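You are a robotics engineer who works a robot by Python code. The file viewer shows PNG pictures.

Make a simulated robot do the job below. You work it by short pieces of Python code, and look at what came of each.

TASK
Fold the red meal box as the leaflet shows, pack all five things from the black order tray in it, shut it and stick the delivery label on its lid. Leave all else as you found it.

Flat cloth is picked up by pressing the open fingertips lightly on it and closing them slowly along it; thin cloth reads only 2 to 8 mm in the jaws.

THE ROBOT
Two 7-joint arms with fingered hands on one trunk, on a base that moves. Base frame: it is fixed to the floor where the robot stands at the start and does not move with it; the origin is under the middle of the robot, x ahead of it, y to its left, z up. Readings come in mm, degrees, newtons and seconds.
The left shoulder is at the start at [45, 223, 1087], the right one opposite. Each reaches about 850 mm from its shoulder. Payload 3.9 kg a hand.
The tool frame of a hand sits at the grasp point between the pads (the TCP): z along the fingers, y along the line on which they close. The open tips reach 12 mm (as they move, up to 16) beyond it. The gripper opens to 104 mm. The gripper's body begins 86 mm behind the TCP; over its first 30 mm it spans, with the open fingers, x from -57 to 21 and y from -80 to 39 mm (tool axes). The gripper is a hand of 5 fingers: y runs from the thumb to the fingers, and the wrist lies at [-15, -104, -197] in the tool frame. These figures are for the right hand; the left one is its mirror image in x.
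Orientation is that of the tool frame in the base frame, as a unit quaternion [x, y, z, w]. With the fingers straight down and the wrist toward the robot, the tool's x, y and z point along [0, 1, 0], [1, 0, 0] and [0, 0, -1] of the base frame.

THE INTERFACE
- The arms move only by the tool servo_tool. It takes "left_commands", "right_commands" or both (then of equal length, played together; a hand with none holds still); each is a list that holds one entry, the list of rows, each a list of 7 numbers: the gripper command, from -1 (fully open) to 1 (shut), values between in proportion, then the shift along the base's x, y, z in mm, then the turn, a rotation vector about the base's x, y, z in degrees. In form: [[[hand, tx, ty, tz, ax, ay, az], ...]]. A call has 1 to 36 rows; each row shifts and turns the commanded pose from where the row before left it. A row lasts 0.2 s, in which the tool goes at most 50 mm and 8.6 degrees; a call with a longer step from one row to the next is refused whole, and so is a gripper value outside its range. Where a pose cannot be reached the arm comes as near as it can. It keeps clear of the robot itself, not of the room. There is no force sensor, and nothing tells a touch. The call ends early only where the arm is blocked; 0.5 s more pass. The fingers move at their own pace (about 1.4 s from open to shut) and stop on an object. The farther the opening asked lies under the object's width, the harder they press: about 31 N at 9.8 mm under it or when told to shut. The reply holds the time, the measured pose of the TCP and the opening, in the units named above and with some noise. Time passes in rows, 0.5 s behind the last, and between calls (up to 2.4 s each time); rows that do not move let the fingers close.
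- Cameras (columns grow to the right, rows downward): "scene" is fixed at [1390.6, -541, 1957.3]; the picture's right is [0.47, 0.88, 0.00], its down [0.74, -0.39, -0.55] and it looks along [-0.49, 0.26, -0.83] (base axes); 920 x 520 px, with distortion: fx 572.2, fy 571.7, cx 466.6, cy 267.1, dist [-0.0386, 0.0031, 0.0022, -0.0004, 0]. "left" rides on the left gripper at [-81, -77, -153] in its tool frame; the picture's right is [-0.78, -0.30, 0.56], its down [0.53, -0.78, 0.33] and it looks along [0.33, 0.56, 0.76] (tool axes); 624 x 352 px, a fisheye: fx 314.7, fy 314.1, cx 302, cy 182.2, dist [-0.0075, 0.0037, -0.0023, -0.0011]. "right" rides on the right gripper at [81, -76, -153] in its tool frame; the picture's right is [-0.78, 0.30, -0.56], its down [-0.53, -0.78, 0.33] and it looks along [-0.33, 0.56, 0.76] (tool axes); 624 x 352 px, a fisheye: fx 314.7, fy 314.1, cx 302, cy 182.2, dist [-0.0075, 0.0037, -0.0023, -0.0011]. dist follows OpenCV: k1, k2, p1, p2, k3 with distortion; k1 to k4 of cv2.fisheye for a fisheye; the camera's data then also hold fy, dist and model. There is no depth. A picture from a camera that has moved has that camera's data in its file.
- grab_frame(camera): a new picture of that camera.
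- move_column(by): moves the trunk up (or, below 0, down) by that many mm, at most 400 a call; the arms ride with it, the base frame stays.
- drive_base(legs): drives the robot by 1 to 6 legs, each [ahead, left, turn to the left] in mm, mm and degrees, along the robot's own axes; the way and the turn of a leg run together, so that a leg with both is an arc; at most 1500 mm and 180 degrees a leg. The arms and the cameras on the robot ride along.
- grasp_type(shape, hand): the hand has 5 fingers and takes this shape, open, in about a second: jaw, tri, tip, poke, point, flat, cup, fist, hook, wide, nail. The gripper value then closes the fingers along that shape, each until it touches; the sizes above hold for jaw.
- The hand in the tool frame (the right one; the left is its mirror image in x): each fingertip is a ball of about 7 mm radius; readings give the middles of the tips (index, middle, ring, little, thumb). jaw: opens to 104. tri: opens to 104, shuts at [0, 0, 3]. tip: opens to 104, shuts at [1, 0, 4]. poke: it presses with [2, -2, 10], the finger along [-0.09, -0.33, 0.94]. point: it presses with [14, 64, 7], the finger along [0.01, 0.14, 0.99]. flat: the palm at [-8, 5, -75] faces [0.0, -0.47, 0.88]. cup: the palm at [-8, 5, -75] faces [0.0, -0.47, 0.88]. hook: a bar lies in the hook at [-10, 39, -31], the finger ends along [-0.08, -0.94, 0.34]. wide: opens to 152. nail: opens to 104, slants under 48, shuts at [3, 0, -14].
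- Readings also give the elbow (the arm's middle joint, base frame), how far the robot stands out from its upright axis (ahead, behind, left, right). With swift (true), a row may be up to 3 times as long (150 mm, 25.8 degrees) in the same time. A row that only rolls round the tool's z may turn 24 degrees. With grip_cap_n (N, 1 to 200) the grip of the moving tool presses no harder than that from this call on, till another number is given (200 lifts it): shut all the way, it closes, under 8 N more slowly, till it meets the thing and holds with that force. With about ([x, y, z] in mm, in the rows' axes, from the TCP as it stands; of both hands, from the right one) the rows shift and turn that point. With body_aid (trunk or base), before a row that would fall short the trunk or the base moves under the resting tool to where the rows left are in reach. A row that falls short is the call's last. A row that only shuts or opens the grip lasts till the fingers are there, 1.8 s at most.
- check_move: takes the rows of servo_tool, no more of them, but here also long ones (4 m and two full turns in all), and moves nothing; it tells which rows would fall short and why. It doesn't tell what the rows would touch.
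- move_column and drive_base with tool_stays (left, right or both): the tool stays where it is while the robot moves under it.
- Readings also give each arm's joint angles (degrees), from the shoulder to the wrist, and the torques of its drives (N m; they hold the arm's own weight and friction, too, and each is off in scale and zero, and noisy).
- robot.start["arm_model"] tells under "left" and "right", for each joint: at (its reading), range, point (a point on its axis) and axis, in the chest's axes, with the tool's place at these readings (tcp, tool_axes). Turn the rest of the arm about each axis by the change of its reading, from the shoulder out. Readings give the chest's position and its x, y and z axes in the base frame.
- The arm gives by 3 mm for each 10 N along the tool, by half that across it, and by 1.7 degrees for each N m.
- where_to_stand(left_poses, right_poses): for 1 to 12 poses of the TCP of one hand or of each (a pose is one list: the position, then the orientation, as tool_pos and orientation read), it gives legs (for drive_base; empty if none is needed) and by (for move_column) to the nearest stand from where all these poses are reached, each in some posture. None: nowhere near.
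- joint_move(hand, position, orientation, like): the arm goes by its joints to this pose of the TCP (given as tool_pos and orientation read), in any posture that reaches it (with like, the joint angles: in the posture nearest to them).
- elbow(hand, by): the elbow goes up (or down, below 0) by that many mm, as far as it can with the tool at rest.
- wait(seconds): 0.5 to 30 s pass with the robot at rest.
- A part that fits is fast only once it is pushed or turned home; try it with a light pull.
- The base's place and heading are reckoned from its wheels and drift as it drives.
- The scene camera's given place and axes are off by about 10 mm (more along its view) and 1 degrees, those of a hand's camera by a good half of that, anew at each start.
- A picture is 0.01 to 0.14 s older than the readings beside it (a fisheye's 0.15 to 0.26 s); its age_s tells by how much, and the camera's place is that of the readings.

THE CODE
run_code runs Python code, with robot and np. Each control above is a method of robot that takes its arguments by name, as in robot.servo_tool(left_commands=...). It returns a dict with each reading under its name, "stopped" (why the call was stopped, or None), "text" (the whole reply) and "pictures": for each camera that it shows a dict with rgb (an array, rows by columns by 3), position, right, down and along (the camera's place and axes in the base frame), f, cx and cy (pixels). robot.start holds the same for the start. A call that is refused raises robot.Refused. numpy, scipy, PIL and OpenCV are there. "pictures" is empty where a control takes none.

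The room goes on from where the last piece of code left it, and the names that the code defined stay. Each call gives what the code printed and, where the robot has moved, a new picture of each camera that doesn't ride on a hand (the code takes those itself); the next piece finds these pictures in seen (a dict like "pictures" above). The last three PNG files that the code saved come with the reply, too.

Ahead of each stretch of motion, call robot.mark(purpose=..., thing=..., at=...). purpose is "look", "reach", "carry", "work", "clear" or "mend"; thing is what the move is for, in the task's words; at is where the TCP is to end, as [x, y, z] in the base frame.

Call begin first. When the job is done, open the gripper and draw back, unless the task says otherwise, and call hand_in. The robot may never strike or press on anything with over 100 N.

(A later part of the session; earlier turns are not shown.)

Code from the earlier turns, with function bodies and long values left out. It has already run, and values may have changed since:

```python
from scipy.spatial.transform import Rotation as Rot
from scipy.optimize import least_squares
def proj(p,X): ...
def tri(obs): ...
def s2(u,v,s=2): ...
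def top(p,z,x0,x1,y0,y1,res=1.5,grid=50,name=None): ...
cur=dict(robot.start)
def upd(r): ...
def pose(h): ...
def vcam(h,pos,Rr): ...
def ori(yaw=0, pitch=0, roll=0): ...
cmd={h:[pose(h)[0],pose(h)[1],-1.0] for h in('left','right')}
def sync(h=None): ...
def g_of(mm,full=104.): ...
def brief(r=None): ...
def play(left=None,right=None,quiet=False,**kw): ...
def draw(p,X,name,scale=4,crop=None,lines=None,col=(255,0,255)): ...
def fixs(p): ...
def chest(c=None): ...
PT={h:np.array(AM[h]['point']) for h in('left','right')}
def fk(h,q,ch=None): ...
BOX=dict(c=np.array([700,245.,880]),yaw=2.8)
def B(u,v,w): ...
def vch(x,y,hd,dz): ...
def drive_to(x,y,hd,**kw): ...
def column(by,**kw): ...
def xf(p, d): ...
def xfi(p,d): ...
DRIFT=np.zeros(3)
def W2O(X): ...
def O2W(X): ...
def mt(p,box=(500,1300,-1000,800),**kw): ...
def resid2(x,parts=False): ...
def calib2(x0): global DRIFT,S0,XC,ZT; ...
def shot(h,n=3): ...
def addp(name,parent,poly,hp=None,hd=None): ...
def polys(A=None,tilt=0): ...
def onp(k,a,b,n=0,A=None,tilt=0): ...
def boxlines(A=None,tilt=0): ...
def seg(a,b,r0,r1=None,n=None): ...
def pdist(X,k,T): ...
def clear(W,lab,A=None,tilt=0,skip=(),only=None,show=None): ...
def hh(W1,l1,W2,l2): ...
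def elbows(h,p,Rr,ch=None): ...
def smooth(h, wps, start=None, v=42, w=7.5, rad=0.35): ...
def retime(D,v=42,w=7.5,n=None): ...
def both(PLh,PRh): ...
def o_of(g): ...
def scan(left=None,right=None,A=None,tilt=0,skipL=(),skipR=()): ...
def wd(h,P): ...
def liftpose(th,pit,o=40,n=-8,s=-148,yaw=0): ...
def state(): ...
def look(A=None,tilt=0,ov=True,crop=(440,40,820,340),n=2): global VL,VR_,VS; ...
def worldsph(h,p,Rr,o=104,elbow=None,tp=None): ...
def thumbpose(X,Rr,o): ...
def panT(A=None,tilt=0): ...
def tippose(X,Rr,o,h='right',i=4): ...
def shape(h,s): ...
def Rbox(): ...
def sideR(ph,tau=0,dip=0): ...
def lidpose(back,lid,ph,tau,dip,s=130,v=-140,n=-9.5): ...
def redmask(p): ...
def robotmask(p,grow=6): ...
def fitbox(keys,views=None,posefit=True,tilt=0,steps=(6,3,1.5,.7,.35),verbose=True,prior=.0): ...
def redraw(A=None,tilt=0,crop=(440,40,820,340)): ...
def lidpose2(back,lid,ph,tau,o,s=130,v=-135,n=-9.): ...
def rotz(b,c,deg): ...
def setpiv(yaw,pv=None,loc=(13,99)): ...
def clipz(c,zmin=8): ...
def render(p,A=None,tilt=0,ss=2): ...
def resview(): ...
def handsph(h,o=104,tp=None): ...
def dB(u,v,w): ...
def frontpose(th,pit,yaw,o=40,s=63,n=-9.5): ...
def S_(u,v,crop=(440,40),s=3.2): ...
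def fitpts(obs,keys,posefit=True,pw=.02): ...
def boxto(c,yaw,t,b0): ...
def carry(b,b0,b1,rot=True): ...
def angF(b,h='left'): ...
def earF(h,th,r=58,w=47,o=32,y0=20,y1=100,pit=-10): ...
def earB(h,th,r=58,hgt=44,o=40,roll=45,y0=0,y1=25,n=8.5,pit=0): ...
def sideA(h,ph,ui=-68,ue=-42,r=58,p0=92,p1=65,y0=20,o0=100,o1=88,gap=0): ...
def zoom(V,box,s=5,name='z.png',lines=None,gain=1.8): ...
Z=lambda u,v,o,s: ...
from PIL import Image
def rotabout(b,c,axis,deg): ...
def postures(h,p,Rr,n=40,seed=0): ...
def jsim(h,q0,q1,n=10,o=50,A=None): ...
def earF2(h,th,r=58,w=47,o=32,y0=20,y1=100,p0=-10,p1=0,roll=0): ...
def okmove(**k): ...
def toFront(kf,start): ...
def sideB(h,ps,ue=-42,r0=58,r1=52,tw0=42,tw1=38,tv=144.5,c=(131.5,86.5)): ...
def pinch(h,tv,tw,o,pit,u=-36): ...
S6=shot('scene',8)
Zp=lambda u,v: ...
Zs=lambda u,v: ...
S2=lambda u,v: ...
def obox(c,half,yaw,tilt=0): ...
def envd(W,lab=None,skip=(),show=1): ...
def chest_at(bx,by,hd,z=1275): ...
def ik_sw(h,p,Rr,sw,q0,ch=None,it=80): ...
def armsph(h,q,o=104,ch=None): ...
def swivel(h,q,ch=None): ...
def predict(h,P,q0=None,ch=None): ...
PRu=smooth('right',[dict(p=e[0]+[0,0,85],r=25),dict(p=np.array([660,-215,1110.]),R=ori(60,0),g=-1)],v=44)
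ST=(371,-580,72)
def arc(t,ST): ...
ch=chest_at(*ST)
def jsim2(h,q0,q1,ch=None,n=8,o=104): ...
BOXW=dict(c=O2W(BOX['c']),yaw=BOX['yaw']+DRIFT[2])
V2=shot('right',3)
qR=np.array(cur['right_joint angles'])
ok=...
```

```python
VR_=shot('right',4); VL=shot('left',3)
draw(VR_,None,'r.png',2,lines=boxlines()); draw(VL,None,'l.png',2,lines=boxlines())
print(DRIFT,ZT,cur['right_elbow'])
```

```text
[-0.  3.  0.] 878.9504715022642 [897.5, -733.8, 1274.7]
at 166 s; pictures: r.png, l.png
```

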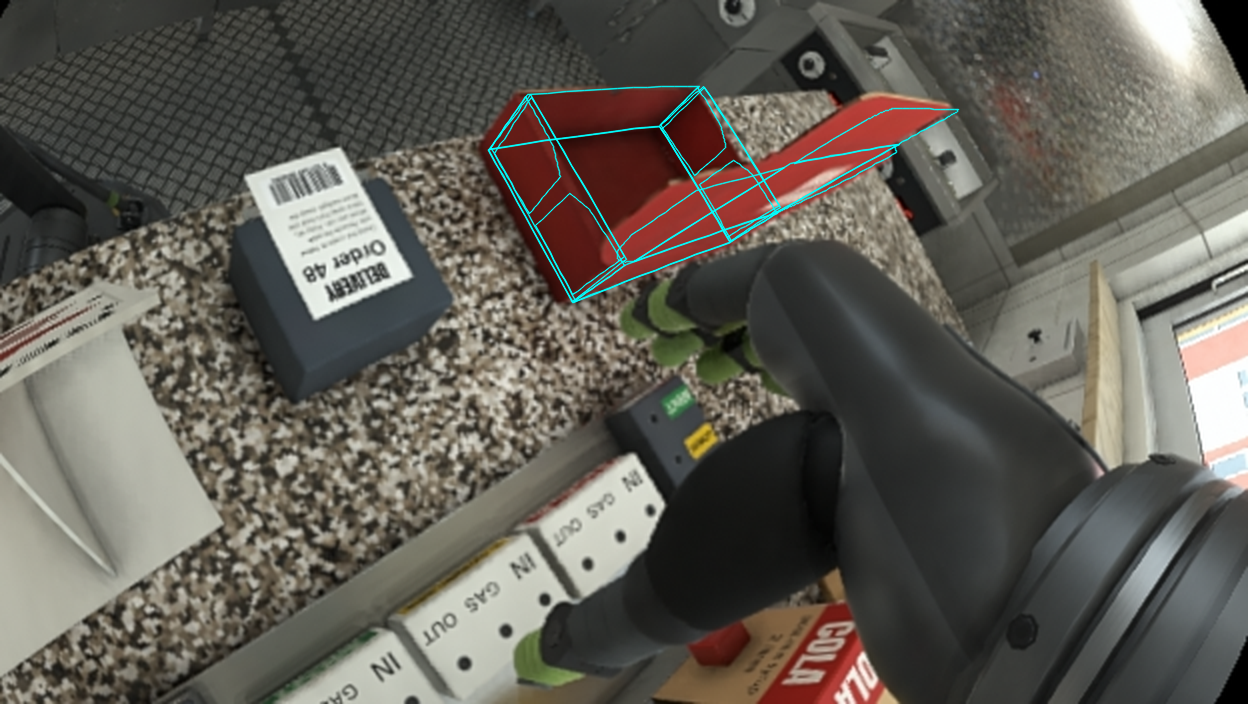

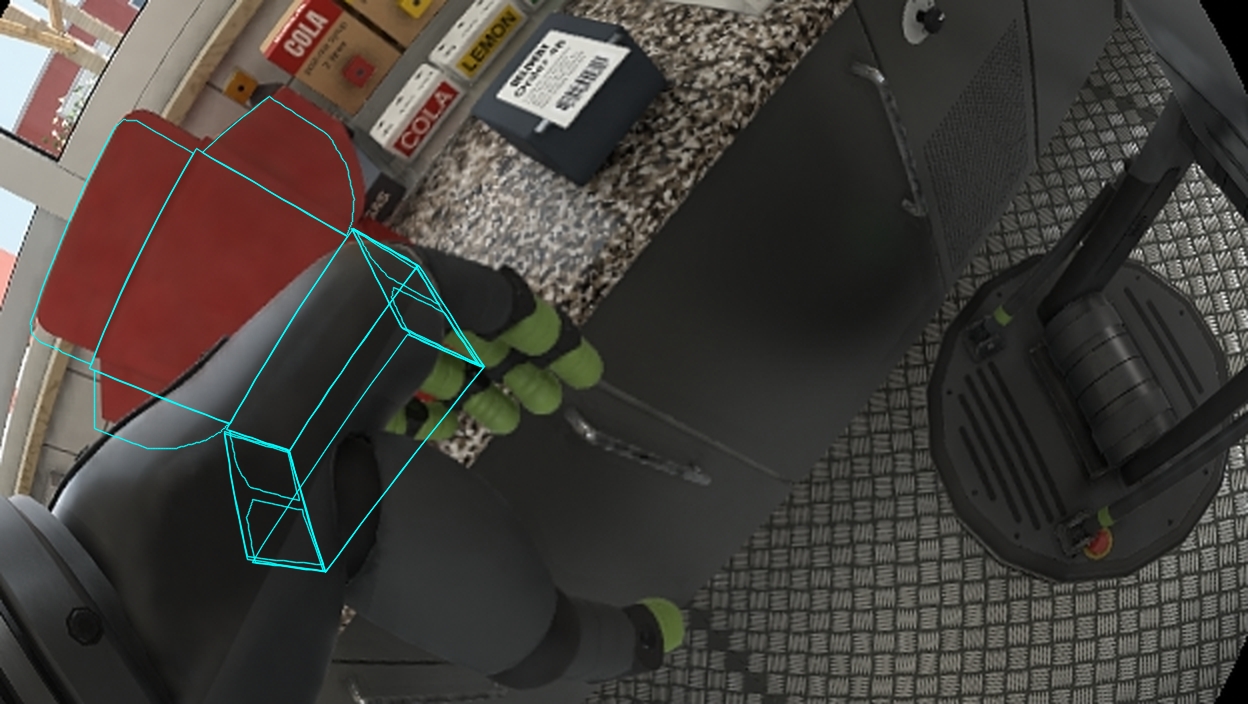

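```python
def redrift(Vs,box=(560,1300,-1000,500)):
    global DRIFT
    for it in range(2):
        A=[];Bp=[]
        for V in Vs:
            m=mt(V,box,step=20)
            A+=[t[2][:2] for t in m]; Bp+=[(t[2]+t[3])[:2] for t in m]; print(len(m),np.median([t[3] for t in m],0).round(1) if m else None)
        A=np.array(A);Bp=np.array(Bp); Ao=W2O(np.c_[A,np.full(len(A),ZT)])[:,:2]
        def f(d):
            t=np.radians(d[2]); R2=np.array([[np.cos(t),-np.sin(t)],[np.sin(t),np.cos(t)]]); return ((Ao-[700,0])@R2.T+[700,0]+d[:2]-Bp).ravel()
        r=least_squares(f,DRIFT,loss='soft_l1'); DRIFT=r.x; print('drift',DRIFT.round(2),'res',np.median(np.abs(f(r.x))).round(2))
redrift([VR_,VL])
BOX['c']=W2O(BOXW['c']); BOX['yaw']=BOXW['yaw']-DRIFT[2]; print(BOX)
VS=shot('scene',4)
VLAB=(VR_,VL)
for a,b in [((245,176),(562,129)),((339,148),(631,49)),((412,277),(555,28)),((314,319),(495,95))]: pass
pr=[(245,176),(339,148),(412,277),(314,319)]; pl=[(631,49),(562,129),(495,95),(555,28)]
LAB=[]
for a,b in zip(pr,pl):
    X,e_=tri([(VR_,s2(*a)),(VL,s2(*b))]); LAB.append(O2W(X)); print(O2W(X).round(1),e_.round(1))
redraw(crop=(360,90,740,390))
```

```text
255 [5.8 7.7 0. ]
104 [3.5 6.7 0. ]
drift [0.9 8.5 0.9] res 0.41
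263 [ 0.3 -0.1  0. ]
105 [-1.1  0.1  0. ]
drift [0.8 8.4 0.9] res 0.4
{'c': array([722.9, -14.3, 880.2]), 'yaw': np.float64(1.8175184579113224)}
[ 684.4 -394.6  954.9] [0.7 0.7]
[ 675.  -318.7  955. ] [1.7 1.7]
[ 787.8 -304.4  955.5] [0.2 0.2]
[ 796.8 -381.   954. ] [1.9 1.9]
at 168 s; pictures: l.png, r.png, s.png
```

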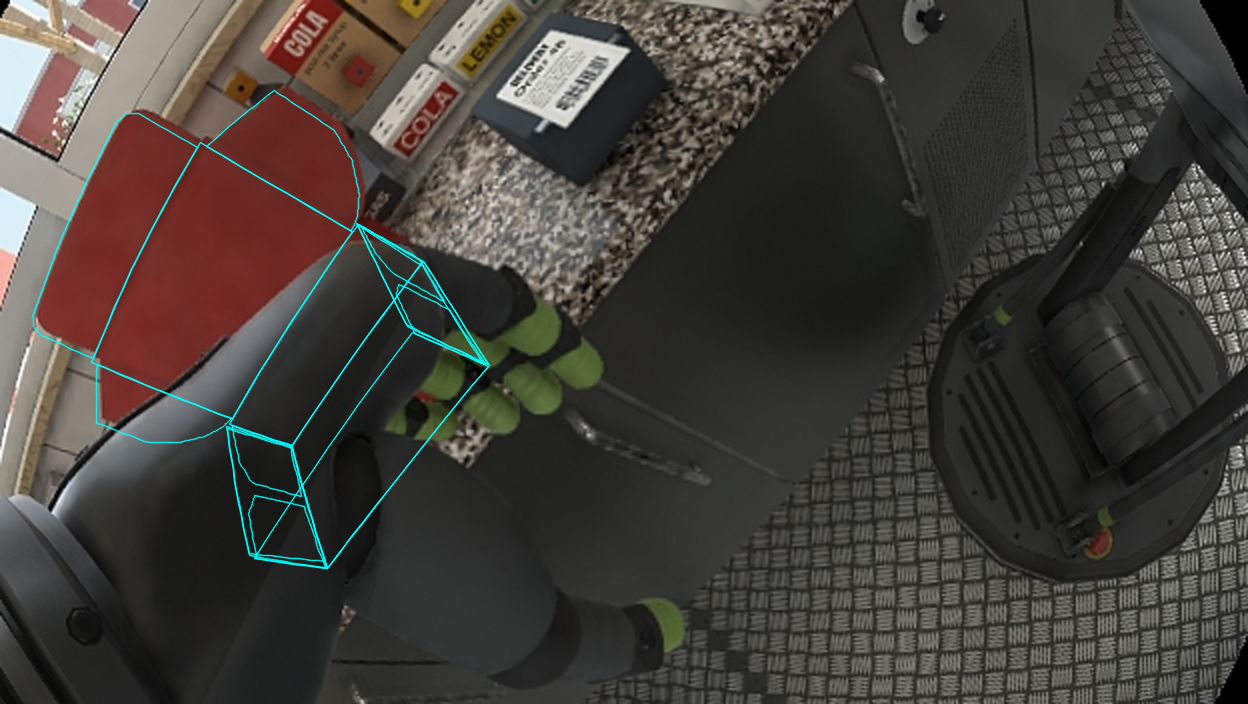

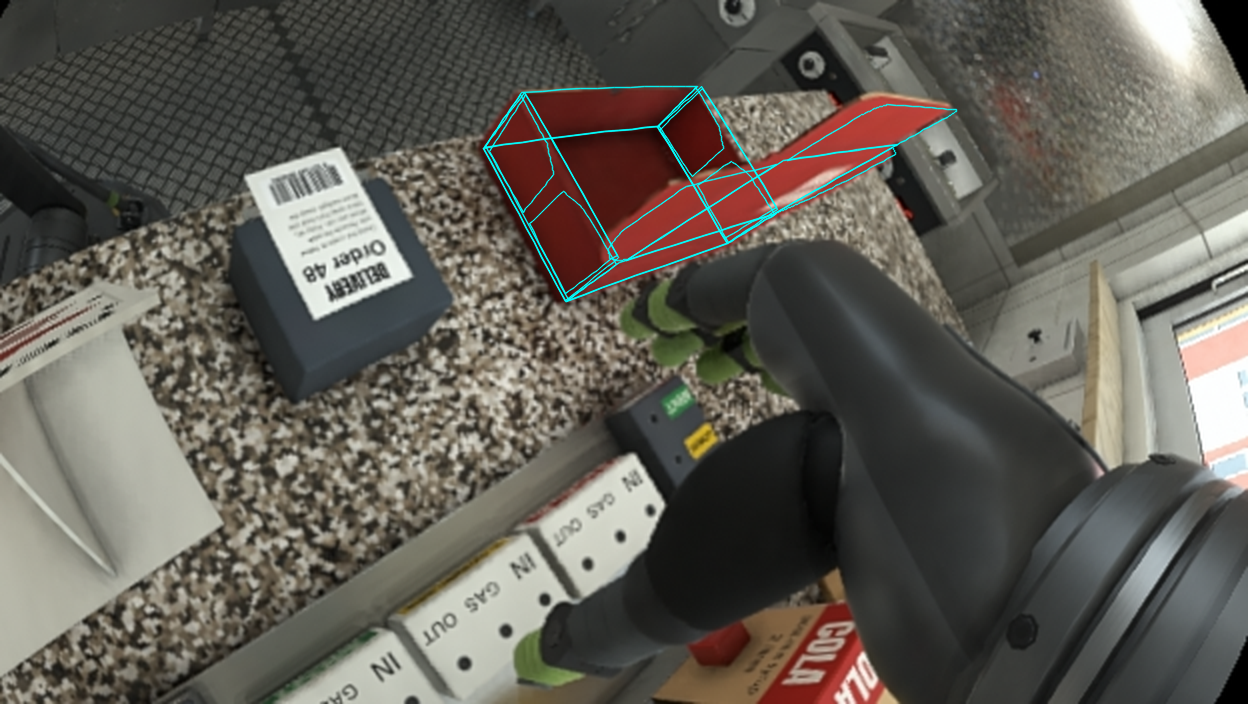

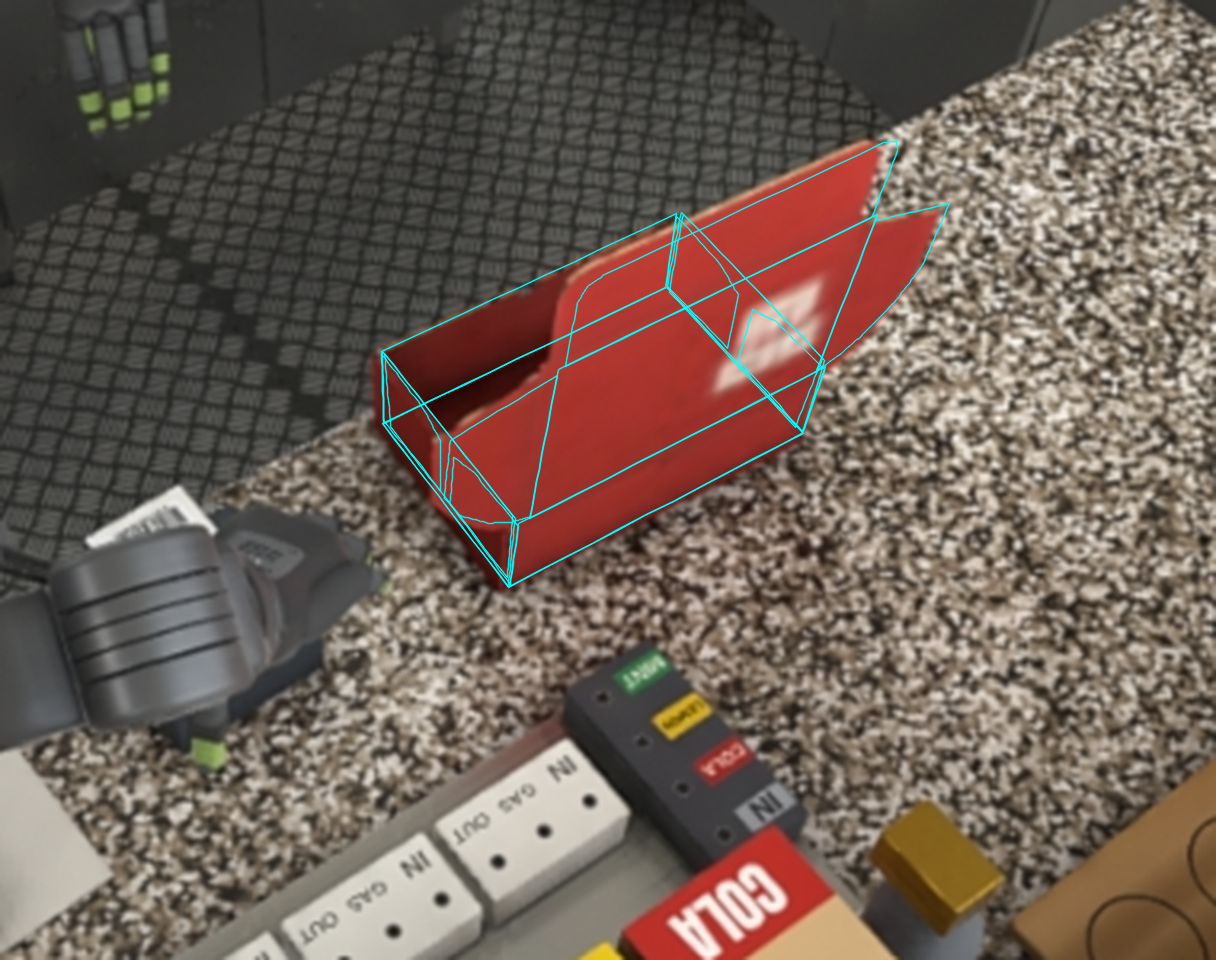

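```python
qR=np.array(cur['right_joint angles']); ch=chest(); print((ch[0]+ch[1]@PT['right'][1]).round())
for p,yw,pt_,sw in [([1090,-740,1090],-5,0,50)]:
    q1,e_,m=ik_sw('right',np.array(p,float),ori(yw,pt_),sw,[60,110,-90,90,70,-50,45]); print(q1.round(),m)
    jsim2('right',qR,q1)
    V=vcam('right',np.array(p,float),ori(yw,pt_)) if 'vcam' in globals() else None
print(proj(V,[[1067,-757,910],[1100,-857,910],[1165,-770,910],[1235,-670,910],[1265,-768,910]]).round()*2)
```

```text
[ 573. -670. 1275.]
[ 32. 135. -78. 104.  80. -29.  73.] 11.962519260206165
0.0 [ 935. -392. 1163.] tilt 0 [(70, 'leaflet', 'elbow'), (173, 'syrup', 'tip4')] (160.2, 'tip1', 'dustR') elb [ 895. -734. 1274.]
0.12 [ 918. -381. 1166.] tilt 16 [(73, 'leaflet', 'elbow'), (171, 'shelf', 'fore')] (152.5, 'tip1', 'dustR') elb [ 886. -768. 1279.]
0.25 [ 927. -374. 1179.] tilt 30 [(84, 'leaflet', 'elbow'), (166, 'shelf', 'fore')] (170.8, 'tip0', 'dustR') elb [ 874. -799. 1290.]
0.38 [ 965. -379. 1189.] tilt 39 [(104, 'leaflet', 'elbow'), (161, 'shelf', 'fore')] (212.1, 'tip0', 'dustR') elb [ 860. -826. 1308.]
0.5 [1022. -405. 1186.] tilt 42 [(121, 'leaflet', 'fore'), (137, 'syrup', 'tip4')] (277.7, 'tip0', 'dustR') elb [ 843. -847. 1332.]
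0.62 [1081. -459. 1166.] tilt 39 [(97, 'syrup', 'tip4'), (126, 'leaflet', 'fore')] (359.1, 'tip4', 'dustR') elb [ 825. -862. 1361.]
0.75 [1122. -541. 1135.] tilt 29 [(65, 'syrup', 'tip1'), (129, 'leaflet', 'fore')] (422.1, 'cam', 'dustR') elb [ 806. -869. 1393.]
0.88 [1127. -641. 1106.] tilt 16 [(107, 'syrup', 'tip0'), (133, 'leaflet', 'fore')] (451.4, 'cam', 'dustR') elb [ 785. -868. 1427.]
1.0 [1090. -740. 1090.] tilt 0 [(134, 'leaflet', 'wrist'), (142, 'shelf', 'wrist')] (485.7, 'cam', 'dustR') elb [ 765. -860. 1462.]
[[436. 588.]
 [598. 592.]
 [508. 444.]
 [406. 274.]
 [550. 312.]]
at 168 s; pictures: none, as the robot has not moved
```

```python
def jmove(h,p,Rr,like):
    r=upd(robot.joint_move(hand=h,position=[float(x) for x in p],orientation=Rr.as_quat().tolist(),like=[float(x) for x in like]))
    if r['stopped']: print('STOPPED',r['stopped']); sync(h)
    else: cmd[h][0]=np.array(p,float); cmd[h][1]=Rr
    brief(); print('elbow',cur[h+'_elbow'],'swivel',swivel(h,cur[h+'_joint angles'])); return r
jmove('right',[1090,-740,1090],ori(-5,0),q1)
T1=shot('right',6); draw(T1,None,'r.png',2)
top(T1,ZT+32,960,1400,-1000,-560,res=2.2,name='z1.png');
```

```text
left [ 380.3 -249.2 1063.6] err [-1.2 -2.7 -0.5] ang [ 0.1 -0.1  0. ] open 70.2 jaw q [96.7, 55.0, -100.5, 123.4, -76.6, 48.6, 158.3]
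right [1089.  -740.4 1090.4] err [-1.  -0.4  0.4] ang [-0.1  0.1  0.1] open 96.6 jaw q [31.9, 135.3, -77.6, 104.6, 79.6, -29.7, 72.6]
t 174.8 base [361.1, -604.0, 69.8] trunk [-388.0, 3.0] chest [350.7, -632.9, 1274.6]
elbow [763.4, -860.8, 1461.7] swivel 50.0
at 175 s; pictures: scene, r.png, z1.png
```

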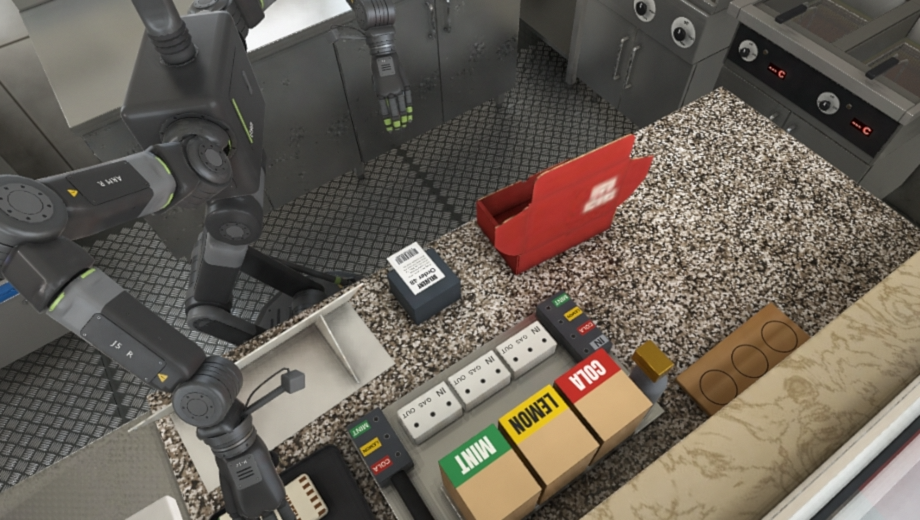

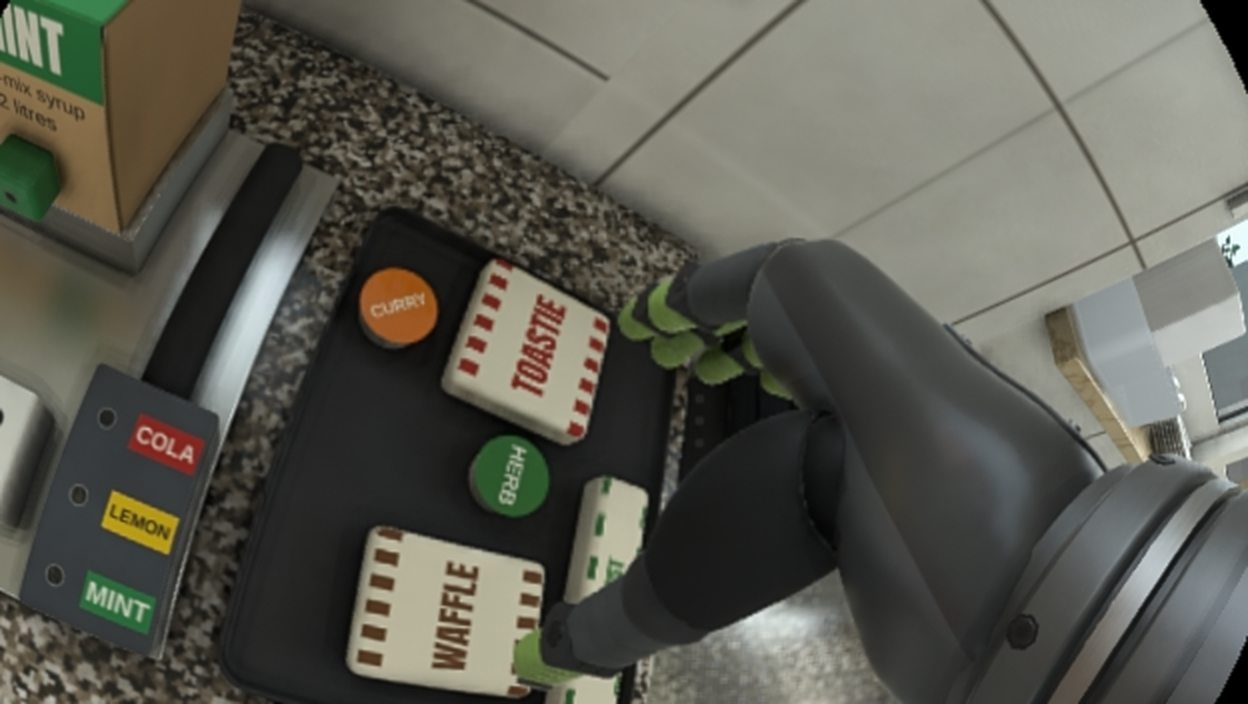

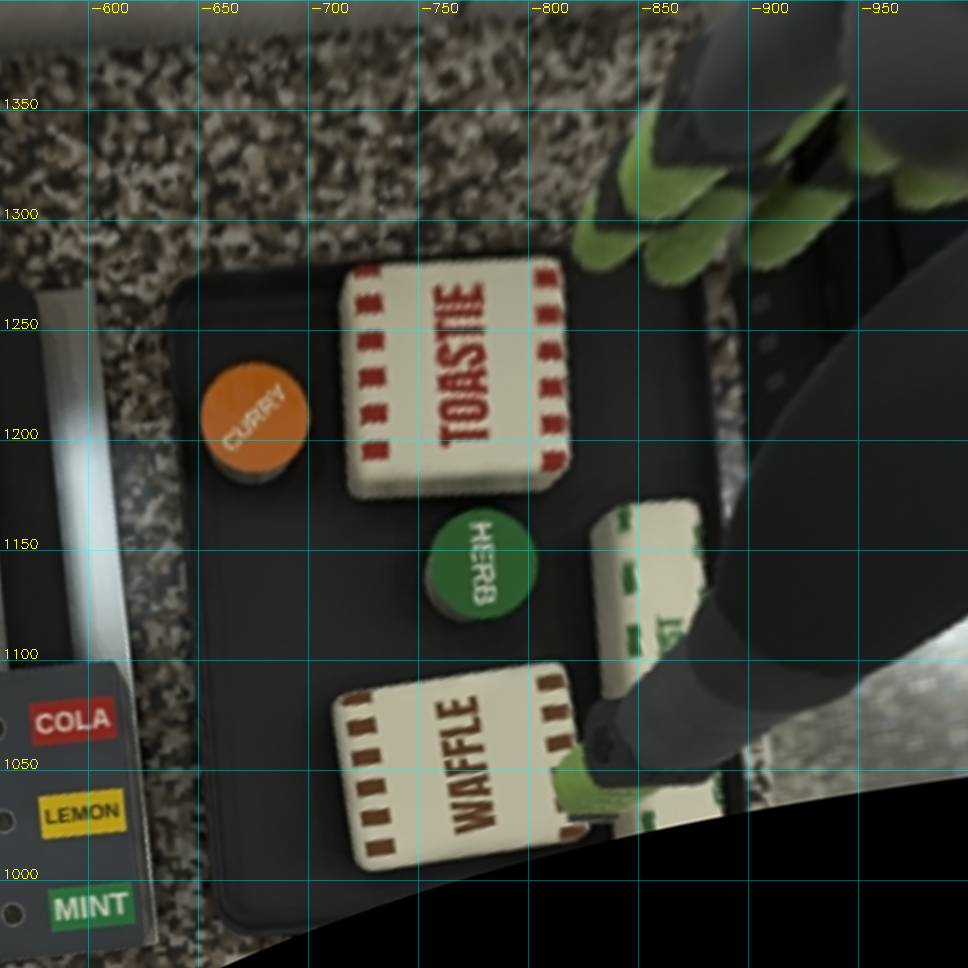

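```python
zoom(T1,(165,115,345,275),6.5,'z1.png',gain=1.5)
S6o=xfi(fixs(S6['raw']),DRIFT)
Zt=lambda u,v,res=2.2,x1=1400,y1=-560: np.array([x1-v/res,y1-u/res,ZT+32])
a=top(T1,ZT+32,980,1130,-900,-680,res=4,grid=20); b=top(S6o,ZT+32,980,1130,-900,-680,res=4,grid=20)
Image.fromarray(np.vstack([a,b])).save('z2.png')
print(T1['position'],S6o['position'])
```

```text
[1020.2 -652.2 1245.3] [1385.9 -566.7 1976. ]
at 175 s; pictures: z1.png, z2.png
```

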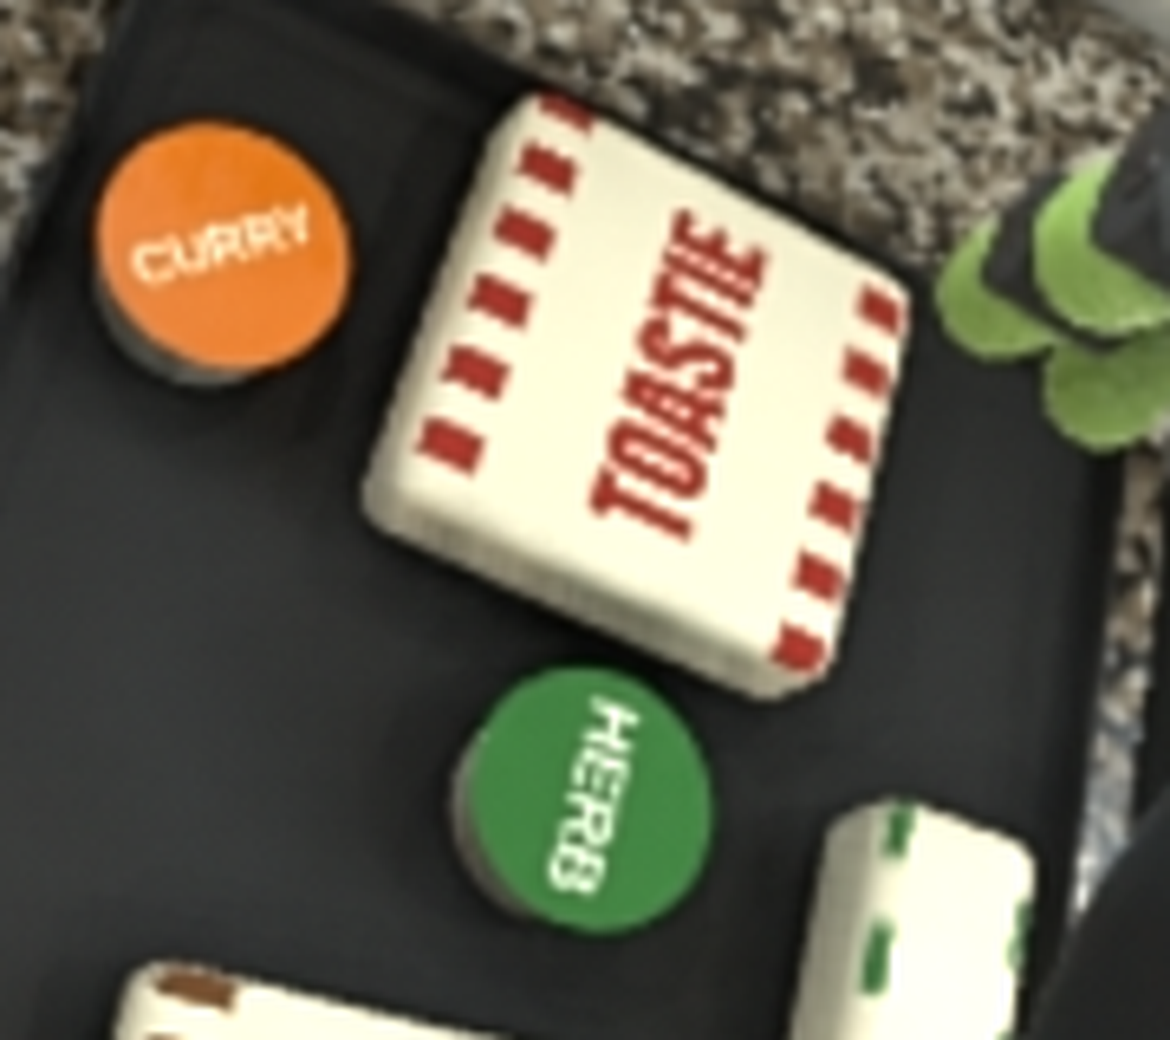

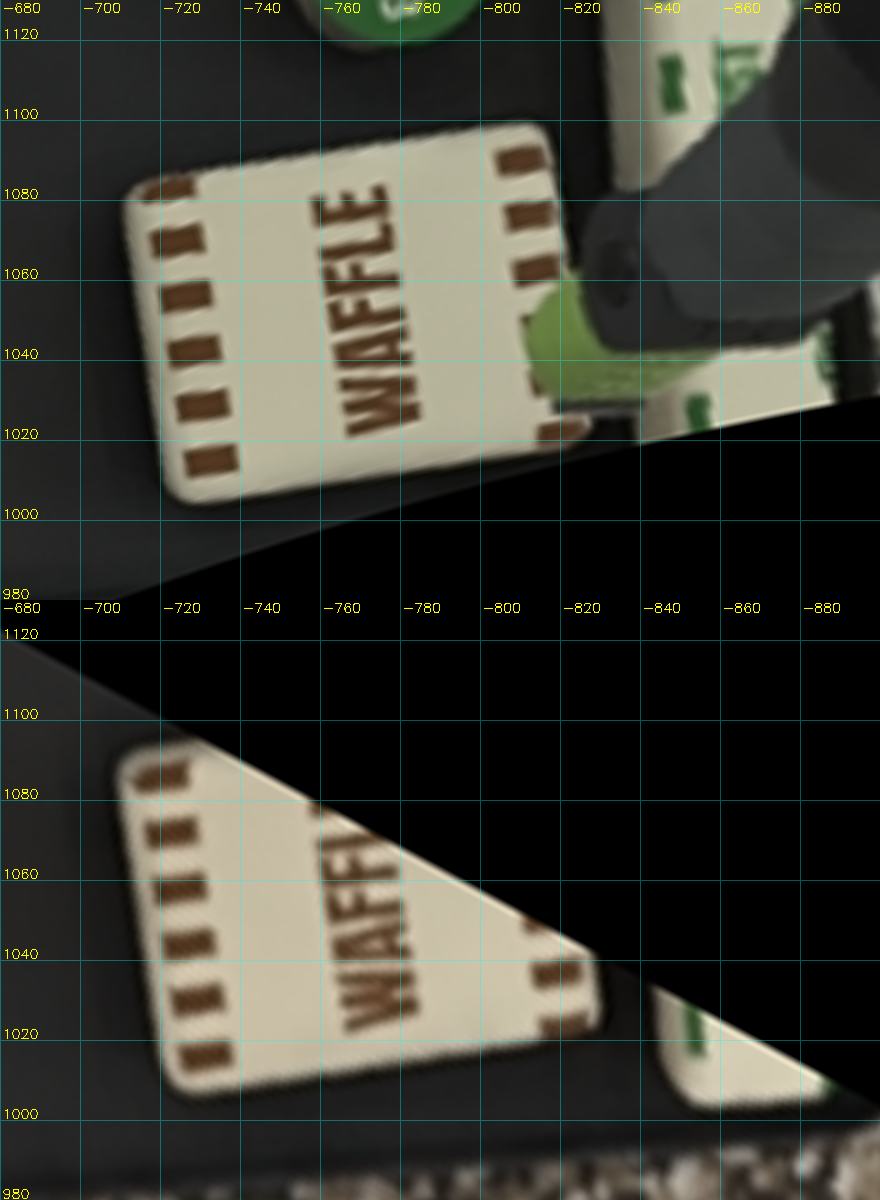

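```python
def gam(V,g=3.5):
    q=dict(V); q['rgb']=np.clip(V['rgb']*g,0,255); return q
T1b=shot('right',12)
a=top(gam(T1b),ZT+12,960,1330,-930,-610,res=2.6,grid=20,name='z1.png')
a=top(gam(T1b),ZT+12,960,1160,-800,-620,res=3.2,grid=20); b=top(gam(S6o,3),ZT+12,960,1160,-800,-620,res=3.2,grid=20)
Image.fromarray(np.hstack([a,b])).save('z2.png')
```

```text
at 178 s; pictures: z1.png, z2.png
```

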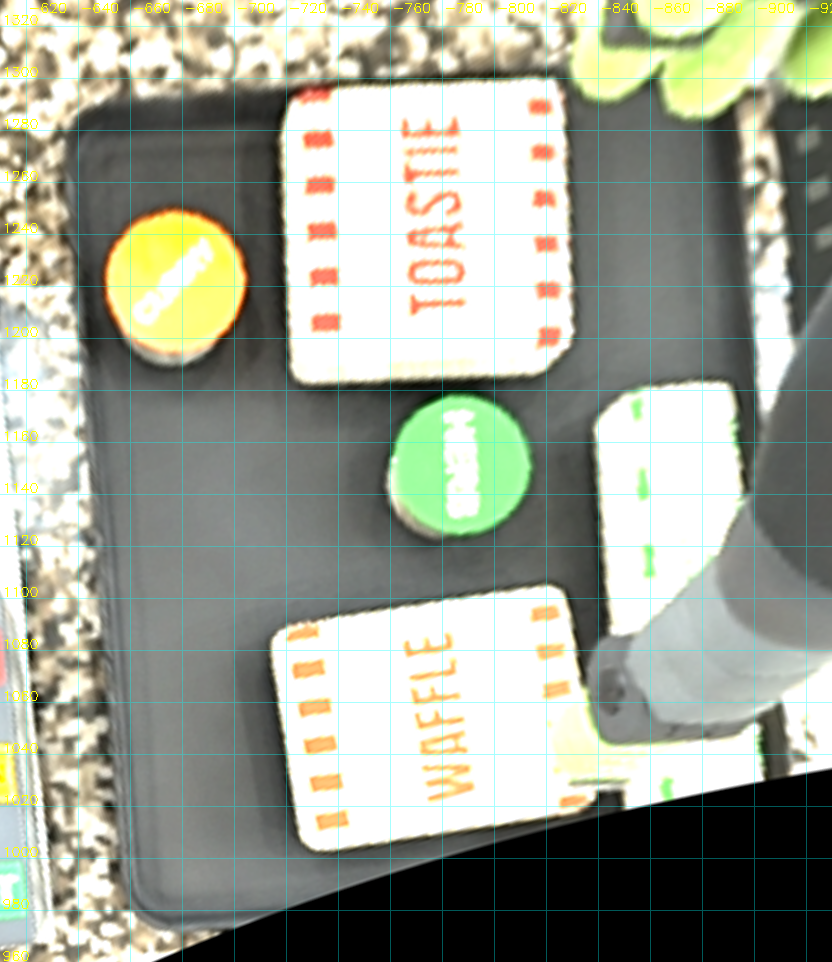

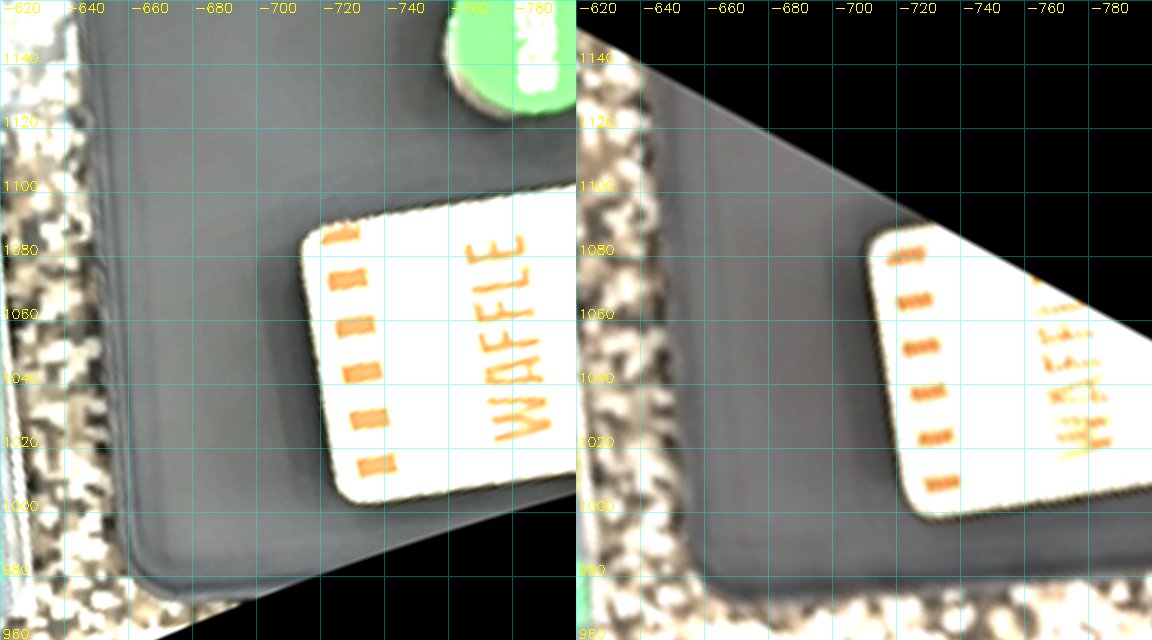

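```python
ch=chest()
def rep(k,p,yw,pt_,sws=(20,40,60,75),o=100,rl=0,seed=[60,110,-95,90,70,-50,60]):
    Rr=ori(yw,pt_,0)*Rot.from_euler('y',rl,degrees=True); p=np.array(p,float)
    print(k,yw,pt_,rl,'d',round(elbows('right',p,Rr)[1]))
    for sw in sws:
        q,e,m=ik_sw('right',p,Rr,sw,seed)
        if q is None: break
        W,lab=armsph('right',q,o); print('   ',sw,q.round().astype(int).tolist(),round(m),envd(W,lab,skip=['counter','crate']))
z=ZT+17
rep('waffle',[1053,-769,z],8,-5)
rep('waffle',[1068,-767,z],-82,0)
rep('waffle',[1068,-767,z],98,0,seed=[60,110,-95,90,90,-50,-50])
rep('herb',[1145,-781,z],-45,0)
rep('toastie',[1236,-770,z+5],1.5,0)
rep('curry',[1212,-676,z],-30,0)
rep('saus',[1075,-864,z+10],-86,0)
rep('placeW',B(0,-55,17),2,0,sws=(0,20,40),seed=[70,30,-95,80,30,-50,100])
rep('placeT',B(-10,48,22),92,0,sws=(0,20,40),seed=[70,30,-95,80,30,-50,60])
```

```text
waffle 8 -5 0 d 450
    20 [94, 129, -123, 97, 55, -36, 51] 18 (-31, 'leaflet', 'fore')
    40 [72, 122, -119, 97, 52, -23, 69] 25 (-6, 'leaflet', 'fore')
    60 [45, 116, -109, 97, 28, -13, 108] 31 (8, 'leaflet', 'fore')
    75 [20, 113, -97, 97, -18, -12, 164] 8 (17, 'leaflet', 'fore')
waffle -82 0 0 d 500
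    20 [106, 106, -134, 83, 62, -87, 138] 13 (12, 'leaflet', 'fore')
    40 [54, 100, -99, 83, 75, -75, 143] 29 (48, 'leaflet', 'fore')
    60 [-9, 104, -52, 83, 89, -61, 145] 27 (69, 'leaflet', 'fore')
    75 [-33, 110, -41, 83, 101, -51, 144] 28 (70, 'manif', 'thumb')
waffle 98 0 0 d 588
    20 [111, 114, -135, 50, 139, -71, -106] 12 (-5, 'leaflet', 'fore')
    40 [96, 108, -139, 50, 160, -67, -115] 4 (18, 'leaflet', 'fore')
    60 [75, 102, -137, 50, 182, -65, -124] -18 (39, 'leaflet', 'fore')
    75 [49, 98, -125, 50, 199, -67, -131] -35 (51, 'leaflet', 'fore')
herb -45 0 0 d 523
    20 [106, 109, -133, 76, 50, -64, 103] 14 (8, 'leaflet', 'fore')
    40 [70, 103, -114, 76, 61, -53, 111] 33 (42, 'leaflet', 'fore')
    60 [12, 102, -74, 76, 72, -42, 118] 45 (67, 'leaflet', 'fore')
    75 [-22, 106, -53, 76, 80, -32, 122] 41 (78, 'leaflet', 'fore')
toastie 1.5 0 0 d 598
    20 [127, 105, -151, 45, 88, -31, 20] -4 (11, 'leaflet', 'fore')
    40 [109, 98, -152, 45, 109, -23, 18] -5 (37, 'leaflet', 'fore')
    60 [47, 93, -109, 45, 140, -16, 4] 24 (57, 'leaflet', 'fore')
    75 [-40, 95, -36, 45, 175, -14, -17] -11 (68, 'leaflet', 'fore')
curry -30 0 0 d 572
    20 [-14, 82, -12, 57, 56, -55, 87] 52 (16, 'leaflet', 'elbow')
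    40 [90, 87, -134, 57, 69, -46, 93] 13 (28, 'syrup', 'cam')
    60 [-62, 102, 1, 57, 84, -36, 97] 4 (28, 'syrup', 'cam')
    75 [-64, 109, -10, 57, 97, -29, 96] 2 (28, 'syrup', 'cam')
saus -86 0 0 d 517
    20 [100, 115, -126, 77, 60, -84, 129] 21 (4, 'leaflet', 'fore')
    40 [72, 109, -116, 77, 74, -72, 134] 31 (37, 'leaflet', 'fore')
    60 [31, 105, -93, 77, 89, -59, 136] 36 (61, 'leaflet', 'fore')
    75 [-2, 106, -73, 77, 101, -49, 135] 37 (74, 'leaflet', 'fore')
placeW 2 0 0 d 616
    0 [73, 1, -94, 33, 48, -84, 109] 24 (88, 'manif', 'f1')
    20 [79, 0, -114, 33, 67, -79, 112] 23 (88, 'manif', 'f1')
    40 [83, -3, -133, 33, 86, -73, 113] 14 (88, 'manif', 'f1')
placeT 92 0 0 d 649
at 178 s; pictures: none, as the robot has not moved
```

```python
def rep(k,p,yw,pt_,sws=(30,45,60),o=100,rl=0,seed=[60,110,-95,90,70,-50,60],ch=None):
    Rr=ori(yw,pt_,0)*Rot.from_euler('y',rl,degrees=True); p=np.array(p,float)
    out=[]
    for sw in sws:
        q,e,m=ik_sw('right',p,Rr,sw,seed,ch)
        if q is None: break
        W,lab=armsph('right',q,o,ch); out.append((sw,q.round().astype(int).tolist(),round(m),envd(W,lab,skip=['counter','crate'])[:2]))
    print(k,yw,pt_,rl,'d',round(elbows('right',p,Rr,ch)[1])); [print('    ',x) for x in out]
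c2=chest_at(369,-545,70,1274)
for k,p,yw,pt_ in [('waffle',[1070,-767,z],-82,5),('herb',[1145,-781,z],-40,0),('toastie',[1230,-770,z+5],1.5,3),('curry',[1212,-676,z],-5,0),('saus',[1075,-864,z+10],-86,0)]:
    rep(k,p,yw,pt_,ch=c2)
rep('placeW',B(0,-55,17),2,5,sws=(20,),seed=[70,30,-95,80,30,-50,100],ch=c2)
rep('placeT',B(-10,46,22),92,3,sws=(20,),seed=[70,30,-95,80,30,-50,60],ch=c2)
```

```text
waffle -82 5 0 d 497
     (30, [90, 108, -127, 84, 62, -83, 139], 20, (24, 'leaflet'))
     (45, [58, 104, -108, 84, 72, -73, 143], 29, (50, 'leaflet'))
     (60, [15, 103, -78, 84, 82, -63, 146], 26, (65, 'manif'))
herb -40 0 0 d 520
     (30, [90, 114, -126, 77, 53, -51, 98], 21, (19, 'leaflet'))
     (45, [69, 109, -119, 77, 60, -43, 105], 28, (44, 'leaflet'))
     (60, [42, 106, -105, 77, 66, -35, 112], 41, (61, 'leaflet'))
toastie 1.5 3 0 d 591
     (30, [107, 109, -140, 49, 100, -22, 13], 7, (17, 'leaflet'))
     (45, [93, 104, -141, 49, 121, -16, 6], 6, (37, 'leaflet'))
     (60, [75, 100, -137, 49, 154, -11, -14], 10, (54, 'leaflet'))
curry -5 0 0 d 560
     (30, [101, 103, -136, 62, 68, -31, 59], 11, (37, 'leaflet'))
     (45, [69, 99, -117, 62, 76, -23, 64], 30, (47, 'syrup'))
     (60, [14, 98, -76, 62, 85, -15, 68], 49, (47, 'syrup'))
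saus -86 0 0 d 523
     (30, [88, 118, -123, 76, 65, -74, 126], 24, (19, 'leaflet'))
     (45, [71, 113, -120, 76, 75, -65, 129], 27, (39, 'leaflet'))
     (60, [49, 109, -112, 76, 86, -56, 131], 35, (57, 'leaflet'))
placeW 2 5 0 d 560
     (20, [82, 11, -115, 62, 60, -88, 130], 27, (93, 'manif'))
placeT 92 3 0 d 582
     (20, [81, 20, -113, 53, 83, -26, 23], 34, (105, 'leaflet'))
at 178 s; pictures: none, as the robot has not moved
```

```python
robot.mark(purpose='reach',thing='waffle on the black order tray',at=[1070,-767,896])
shape('right','wide'); WT=np.array(cur['right_fingertips']); 
gw=lambda mm: g_of(mm,152.)
def tipsW(o):
    j=lambda t: np.array([[6,7,4],[-11,7,4],[-27,8,0],[-42,10,-12],[0,-8,3]])*(1-t)+np.array([[6,59,3],[-11,59,4],[-28,60,0],[-43,57,-19],[0,-60,2]])*t
    return j(o/104) if o<=104 else j(1)+(WT-j(1))*(o-104)/48
def armscan(P,o=100,q0=None,skip=('counter',),every=1,extra=None):
    qs=predict('right',P,q0)
    for i,(b,q) in enumerate(zip(P,qs)):
        if i%every and i<len(P)-1: continue
        W,lab=armsph('right',q,min(o,110))
        if extra is not None: E=np.c_[b[1].apply(extra[:,:3])+b[0],extra[:,3]]; W=np.r_[W,E]; lab=np.r_[lab,['item']*len(E)]
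        print(i,b[0].round().astype(int).tolist(),q.round().astype(int).tolist(),'sw',swivel('right',q),'d',wd('right',[b])[0],envd(W,lab,skip=skip),clear(W,lab,only=['lid','dustR','dustL','tuck','back','front','sideR','sideL']))
    return qs
P=smooth('right',[dict(p=[1072,-765,ZT+85],R=ori(-82,5),g=gw(126))],v=30,w=8.2)
qs=armscan(P,every=2); print(okmove(right=P))
```

```text
None [[5.4, 81.7, -13.2], [-10.9, 81.6, -12.6], [-28.3, 80.8, -14.5], [-45.0, 73.7, -33.6], [-0.1, -82.7, -14.5]] 151.1
0 [1088, -742, 1077] [30, 133, -76, 106, 72, -35, 87] sw 51.0 d 413 (124, 'leaflet', 'wrist') (479.1, 'cam', 'dustR')
2 [1085, -748, 1052] [27, 128, -74, 106, 67, -47, 107] sw 51.0 d 411 (107, 'leaflet', 'wrist') (473.9, 'cam', 'dustR')
4 [1081, -753, 1027] [25, 122, -72, 104, 69, -58, 120] sw 50.0 d 421 (99, 'leaflet', 'fore') (477.6, 'wrist', 'dustR')
6 [1077, -758, 1002] [23, 116, -69, 99, 73, -68, 130] sw 48.0 d 441 (88, 'manif', 'tip4') (459.9, 'wrist', 'dustR')
8 [1074, -763, 977] [22, 109, -67, 91, 78, -76, 139] sw 45.0 d 468 (79, 'manif', 'thumb') (452.2, 'wrist', 'dustR')
9 [1072, -765, 964] [22, 106, -67, 87, 80, -80, 143] sw 44.0 d 484 (77, 'manif', 'thumb') (452.4, 'wrist', 'dustR')
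(True, 'every row is in reach')
at 179 s; pictures: scene
```

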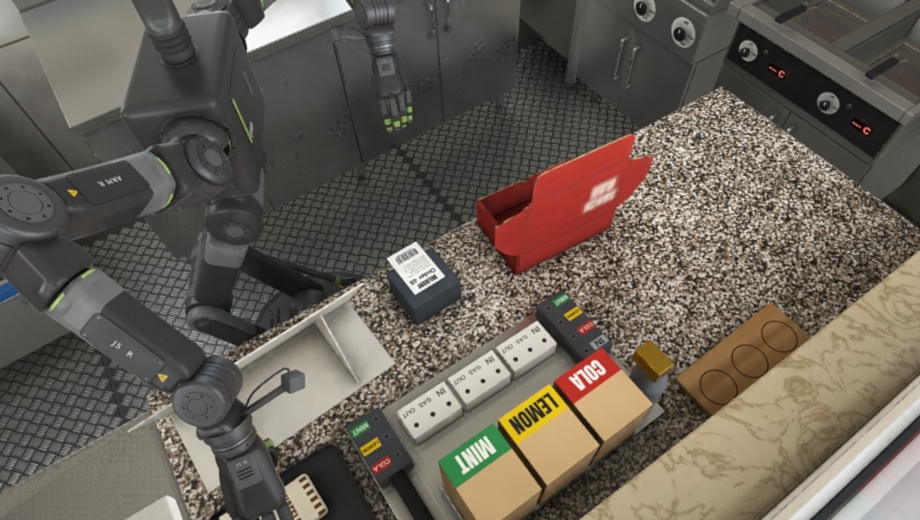

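```python
def st():
    print('elbow',cur['right_elbow'],'sw',swivel('right',cur['right_joint angles']),envd(*armsph('right',cur['right_joint angles'],100),skip=['counter','crate']))
    p,Rr=pose('right'); print('tips',[(p+Rr.apply(t)-[0,0,ZT]).round(1).tolist() for t in np.array(cur['right_fingertips'])])
play(right=P); st(); print(cur['right_fingertips'])
T2=shot('right',6); draw(gam(T2,1.4),None,'r.png',2)
a=top(gam(T2,1.3),ZT+29,980,1200,-920,-690,res=2.7,grid=20); b=top(gam(T1b,1.3),ZT+29,980,1200,-920,-690,res=2.7,grid=20)
Image.fromarray(np.hstack([a,b])).save('z1.png')
```

```text
left [ 380.6 -248.7 1063.5] err [-0.9 -2.2 -0.6] ang [ 0.1 -0.1  0. ] open 70.2 jaw q [96.7, 55.0, -100.5, 123.4, -76.6, 48.6, 158.2]
right [1073.4 -765.3  963. ] err [ 1.4 -0.3 -1. ] ang [ 0.1  0.  -0.1] open 125.8 wide q [23.5, 106.4, -68.2, 87.5, 80.1, -79.7, 143.1]
t 182.3 base [361.1, -604.0, 69.8] trunk [-388.0, 3.0] chest [350.7, -630.4, 1273.8]
elbow [862.6, -803.7, 1345.1] sw 44.0 (77, 'manif', 'thumb')
tips [[1088.6, -832.5, 93.6], [1072.1, -836.2, 93.4], [1056.4, -838.2, 96.4], [1040.3, -832.7, 113.9], [1063.9, -695.3, 81.9]]
[[5.8, 69.2, -3.6], [-11.1, 70.6, -3.3], [-26.9, 70.7, -6.3], [-42.1, 64.5, -24.4], [0.2, -70.6, -3.9]]
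at 182 s; pictures: scene, r.png, z1.png
```

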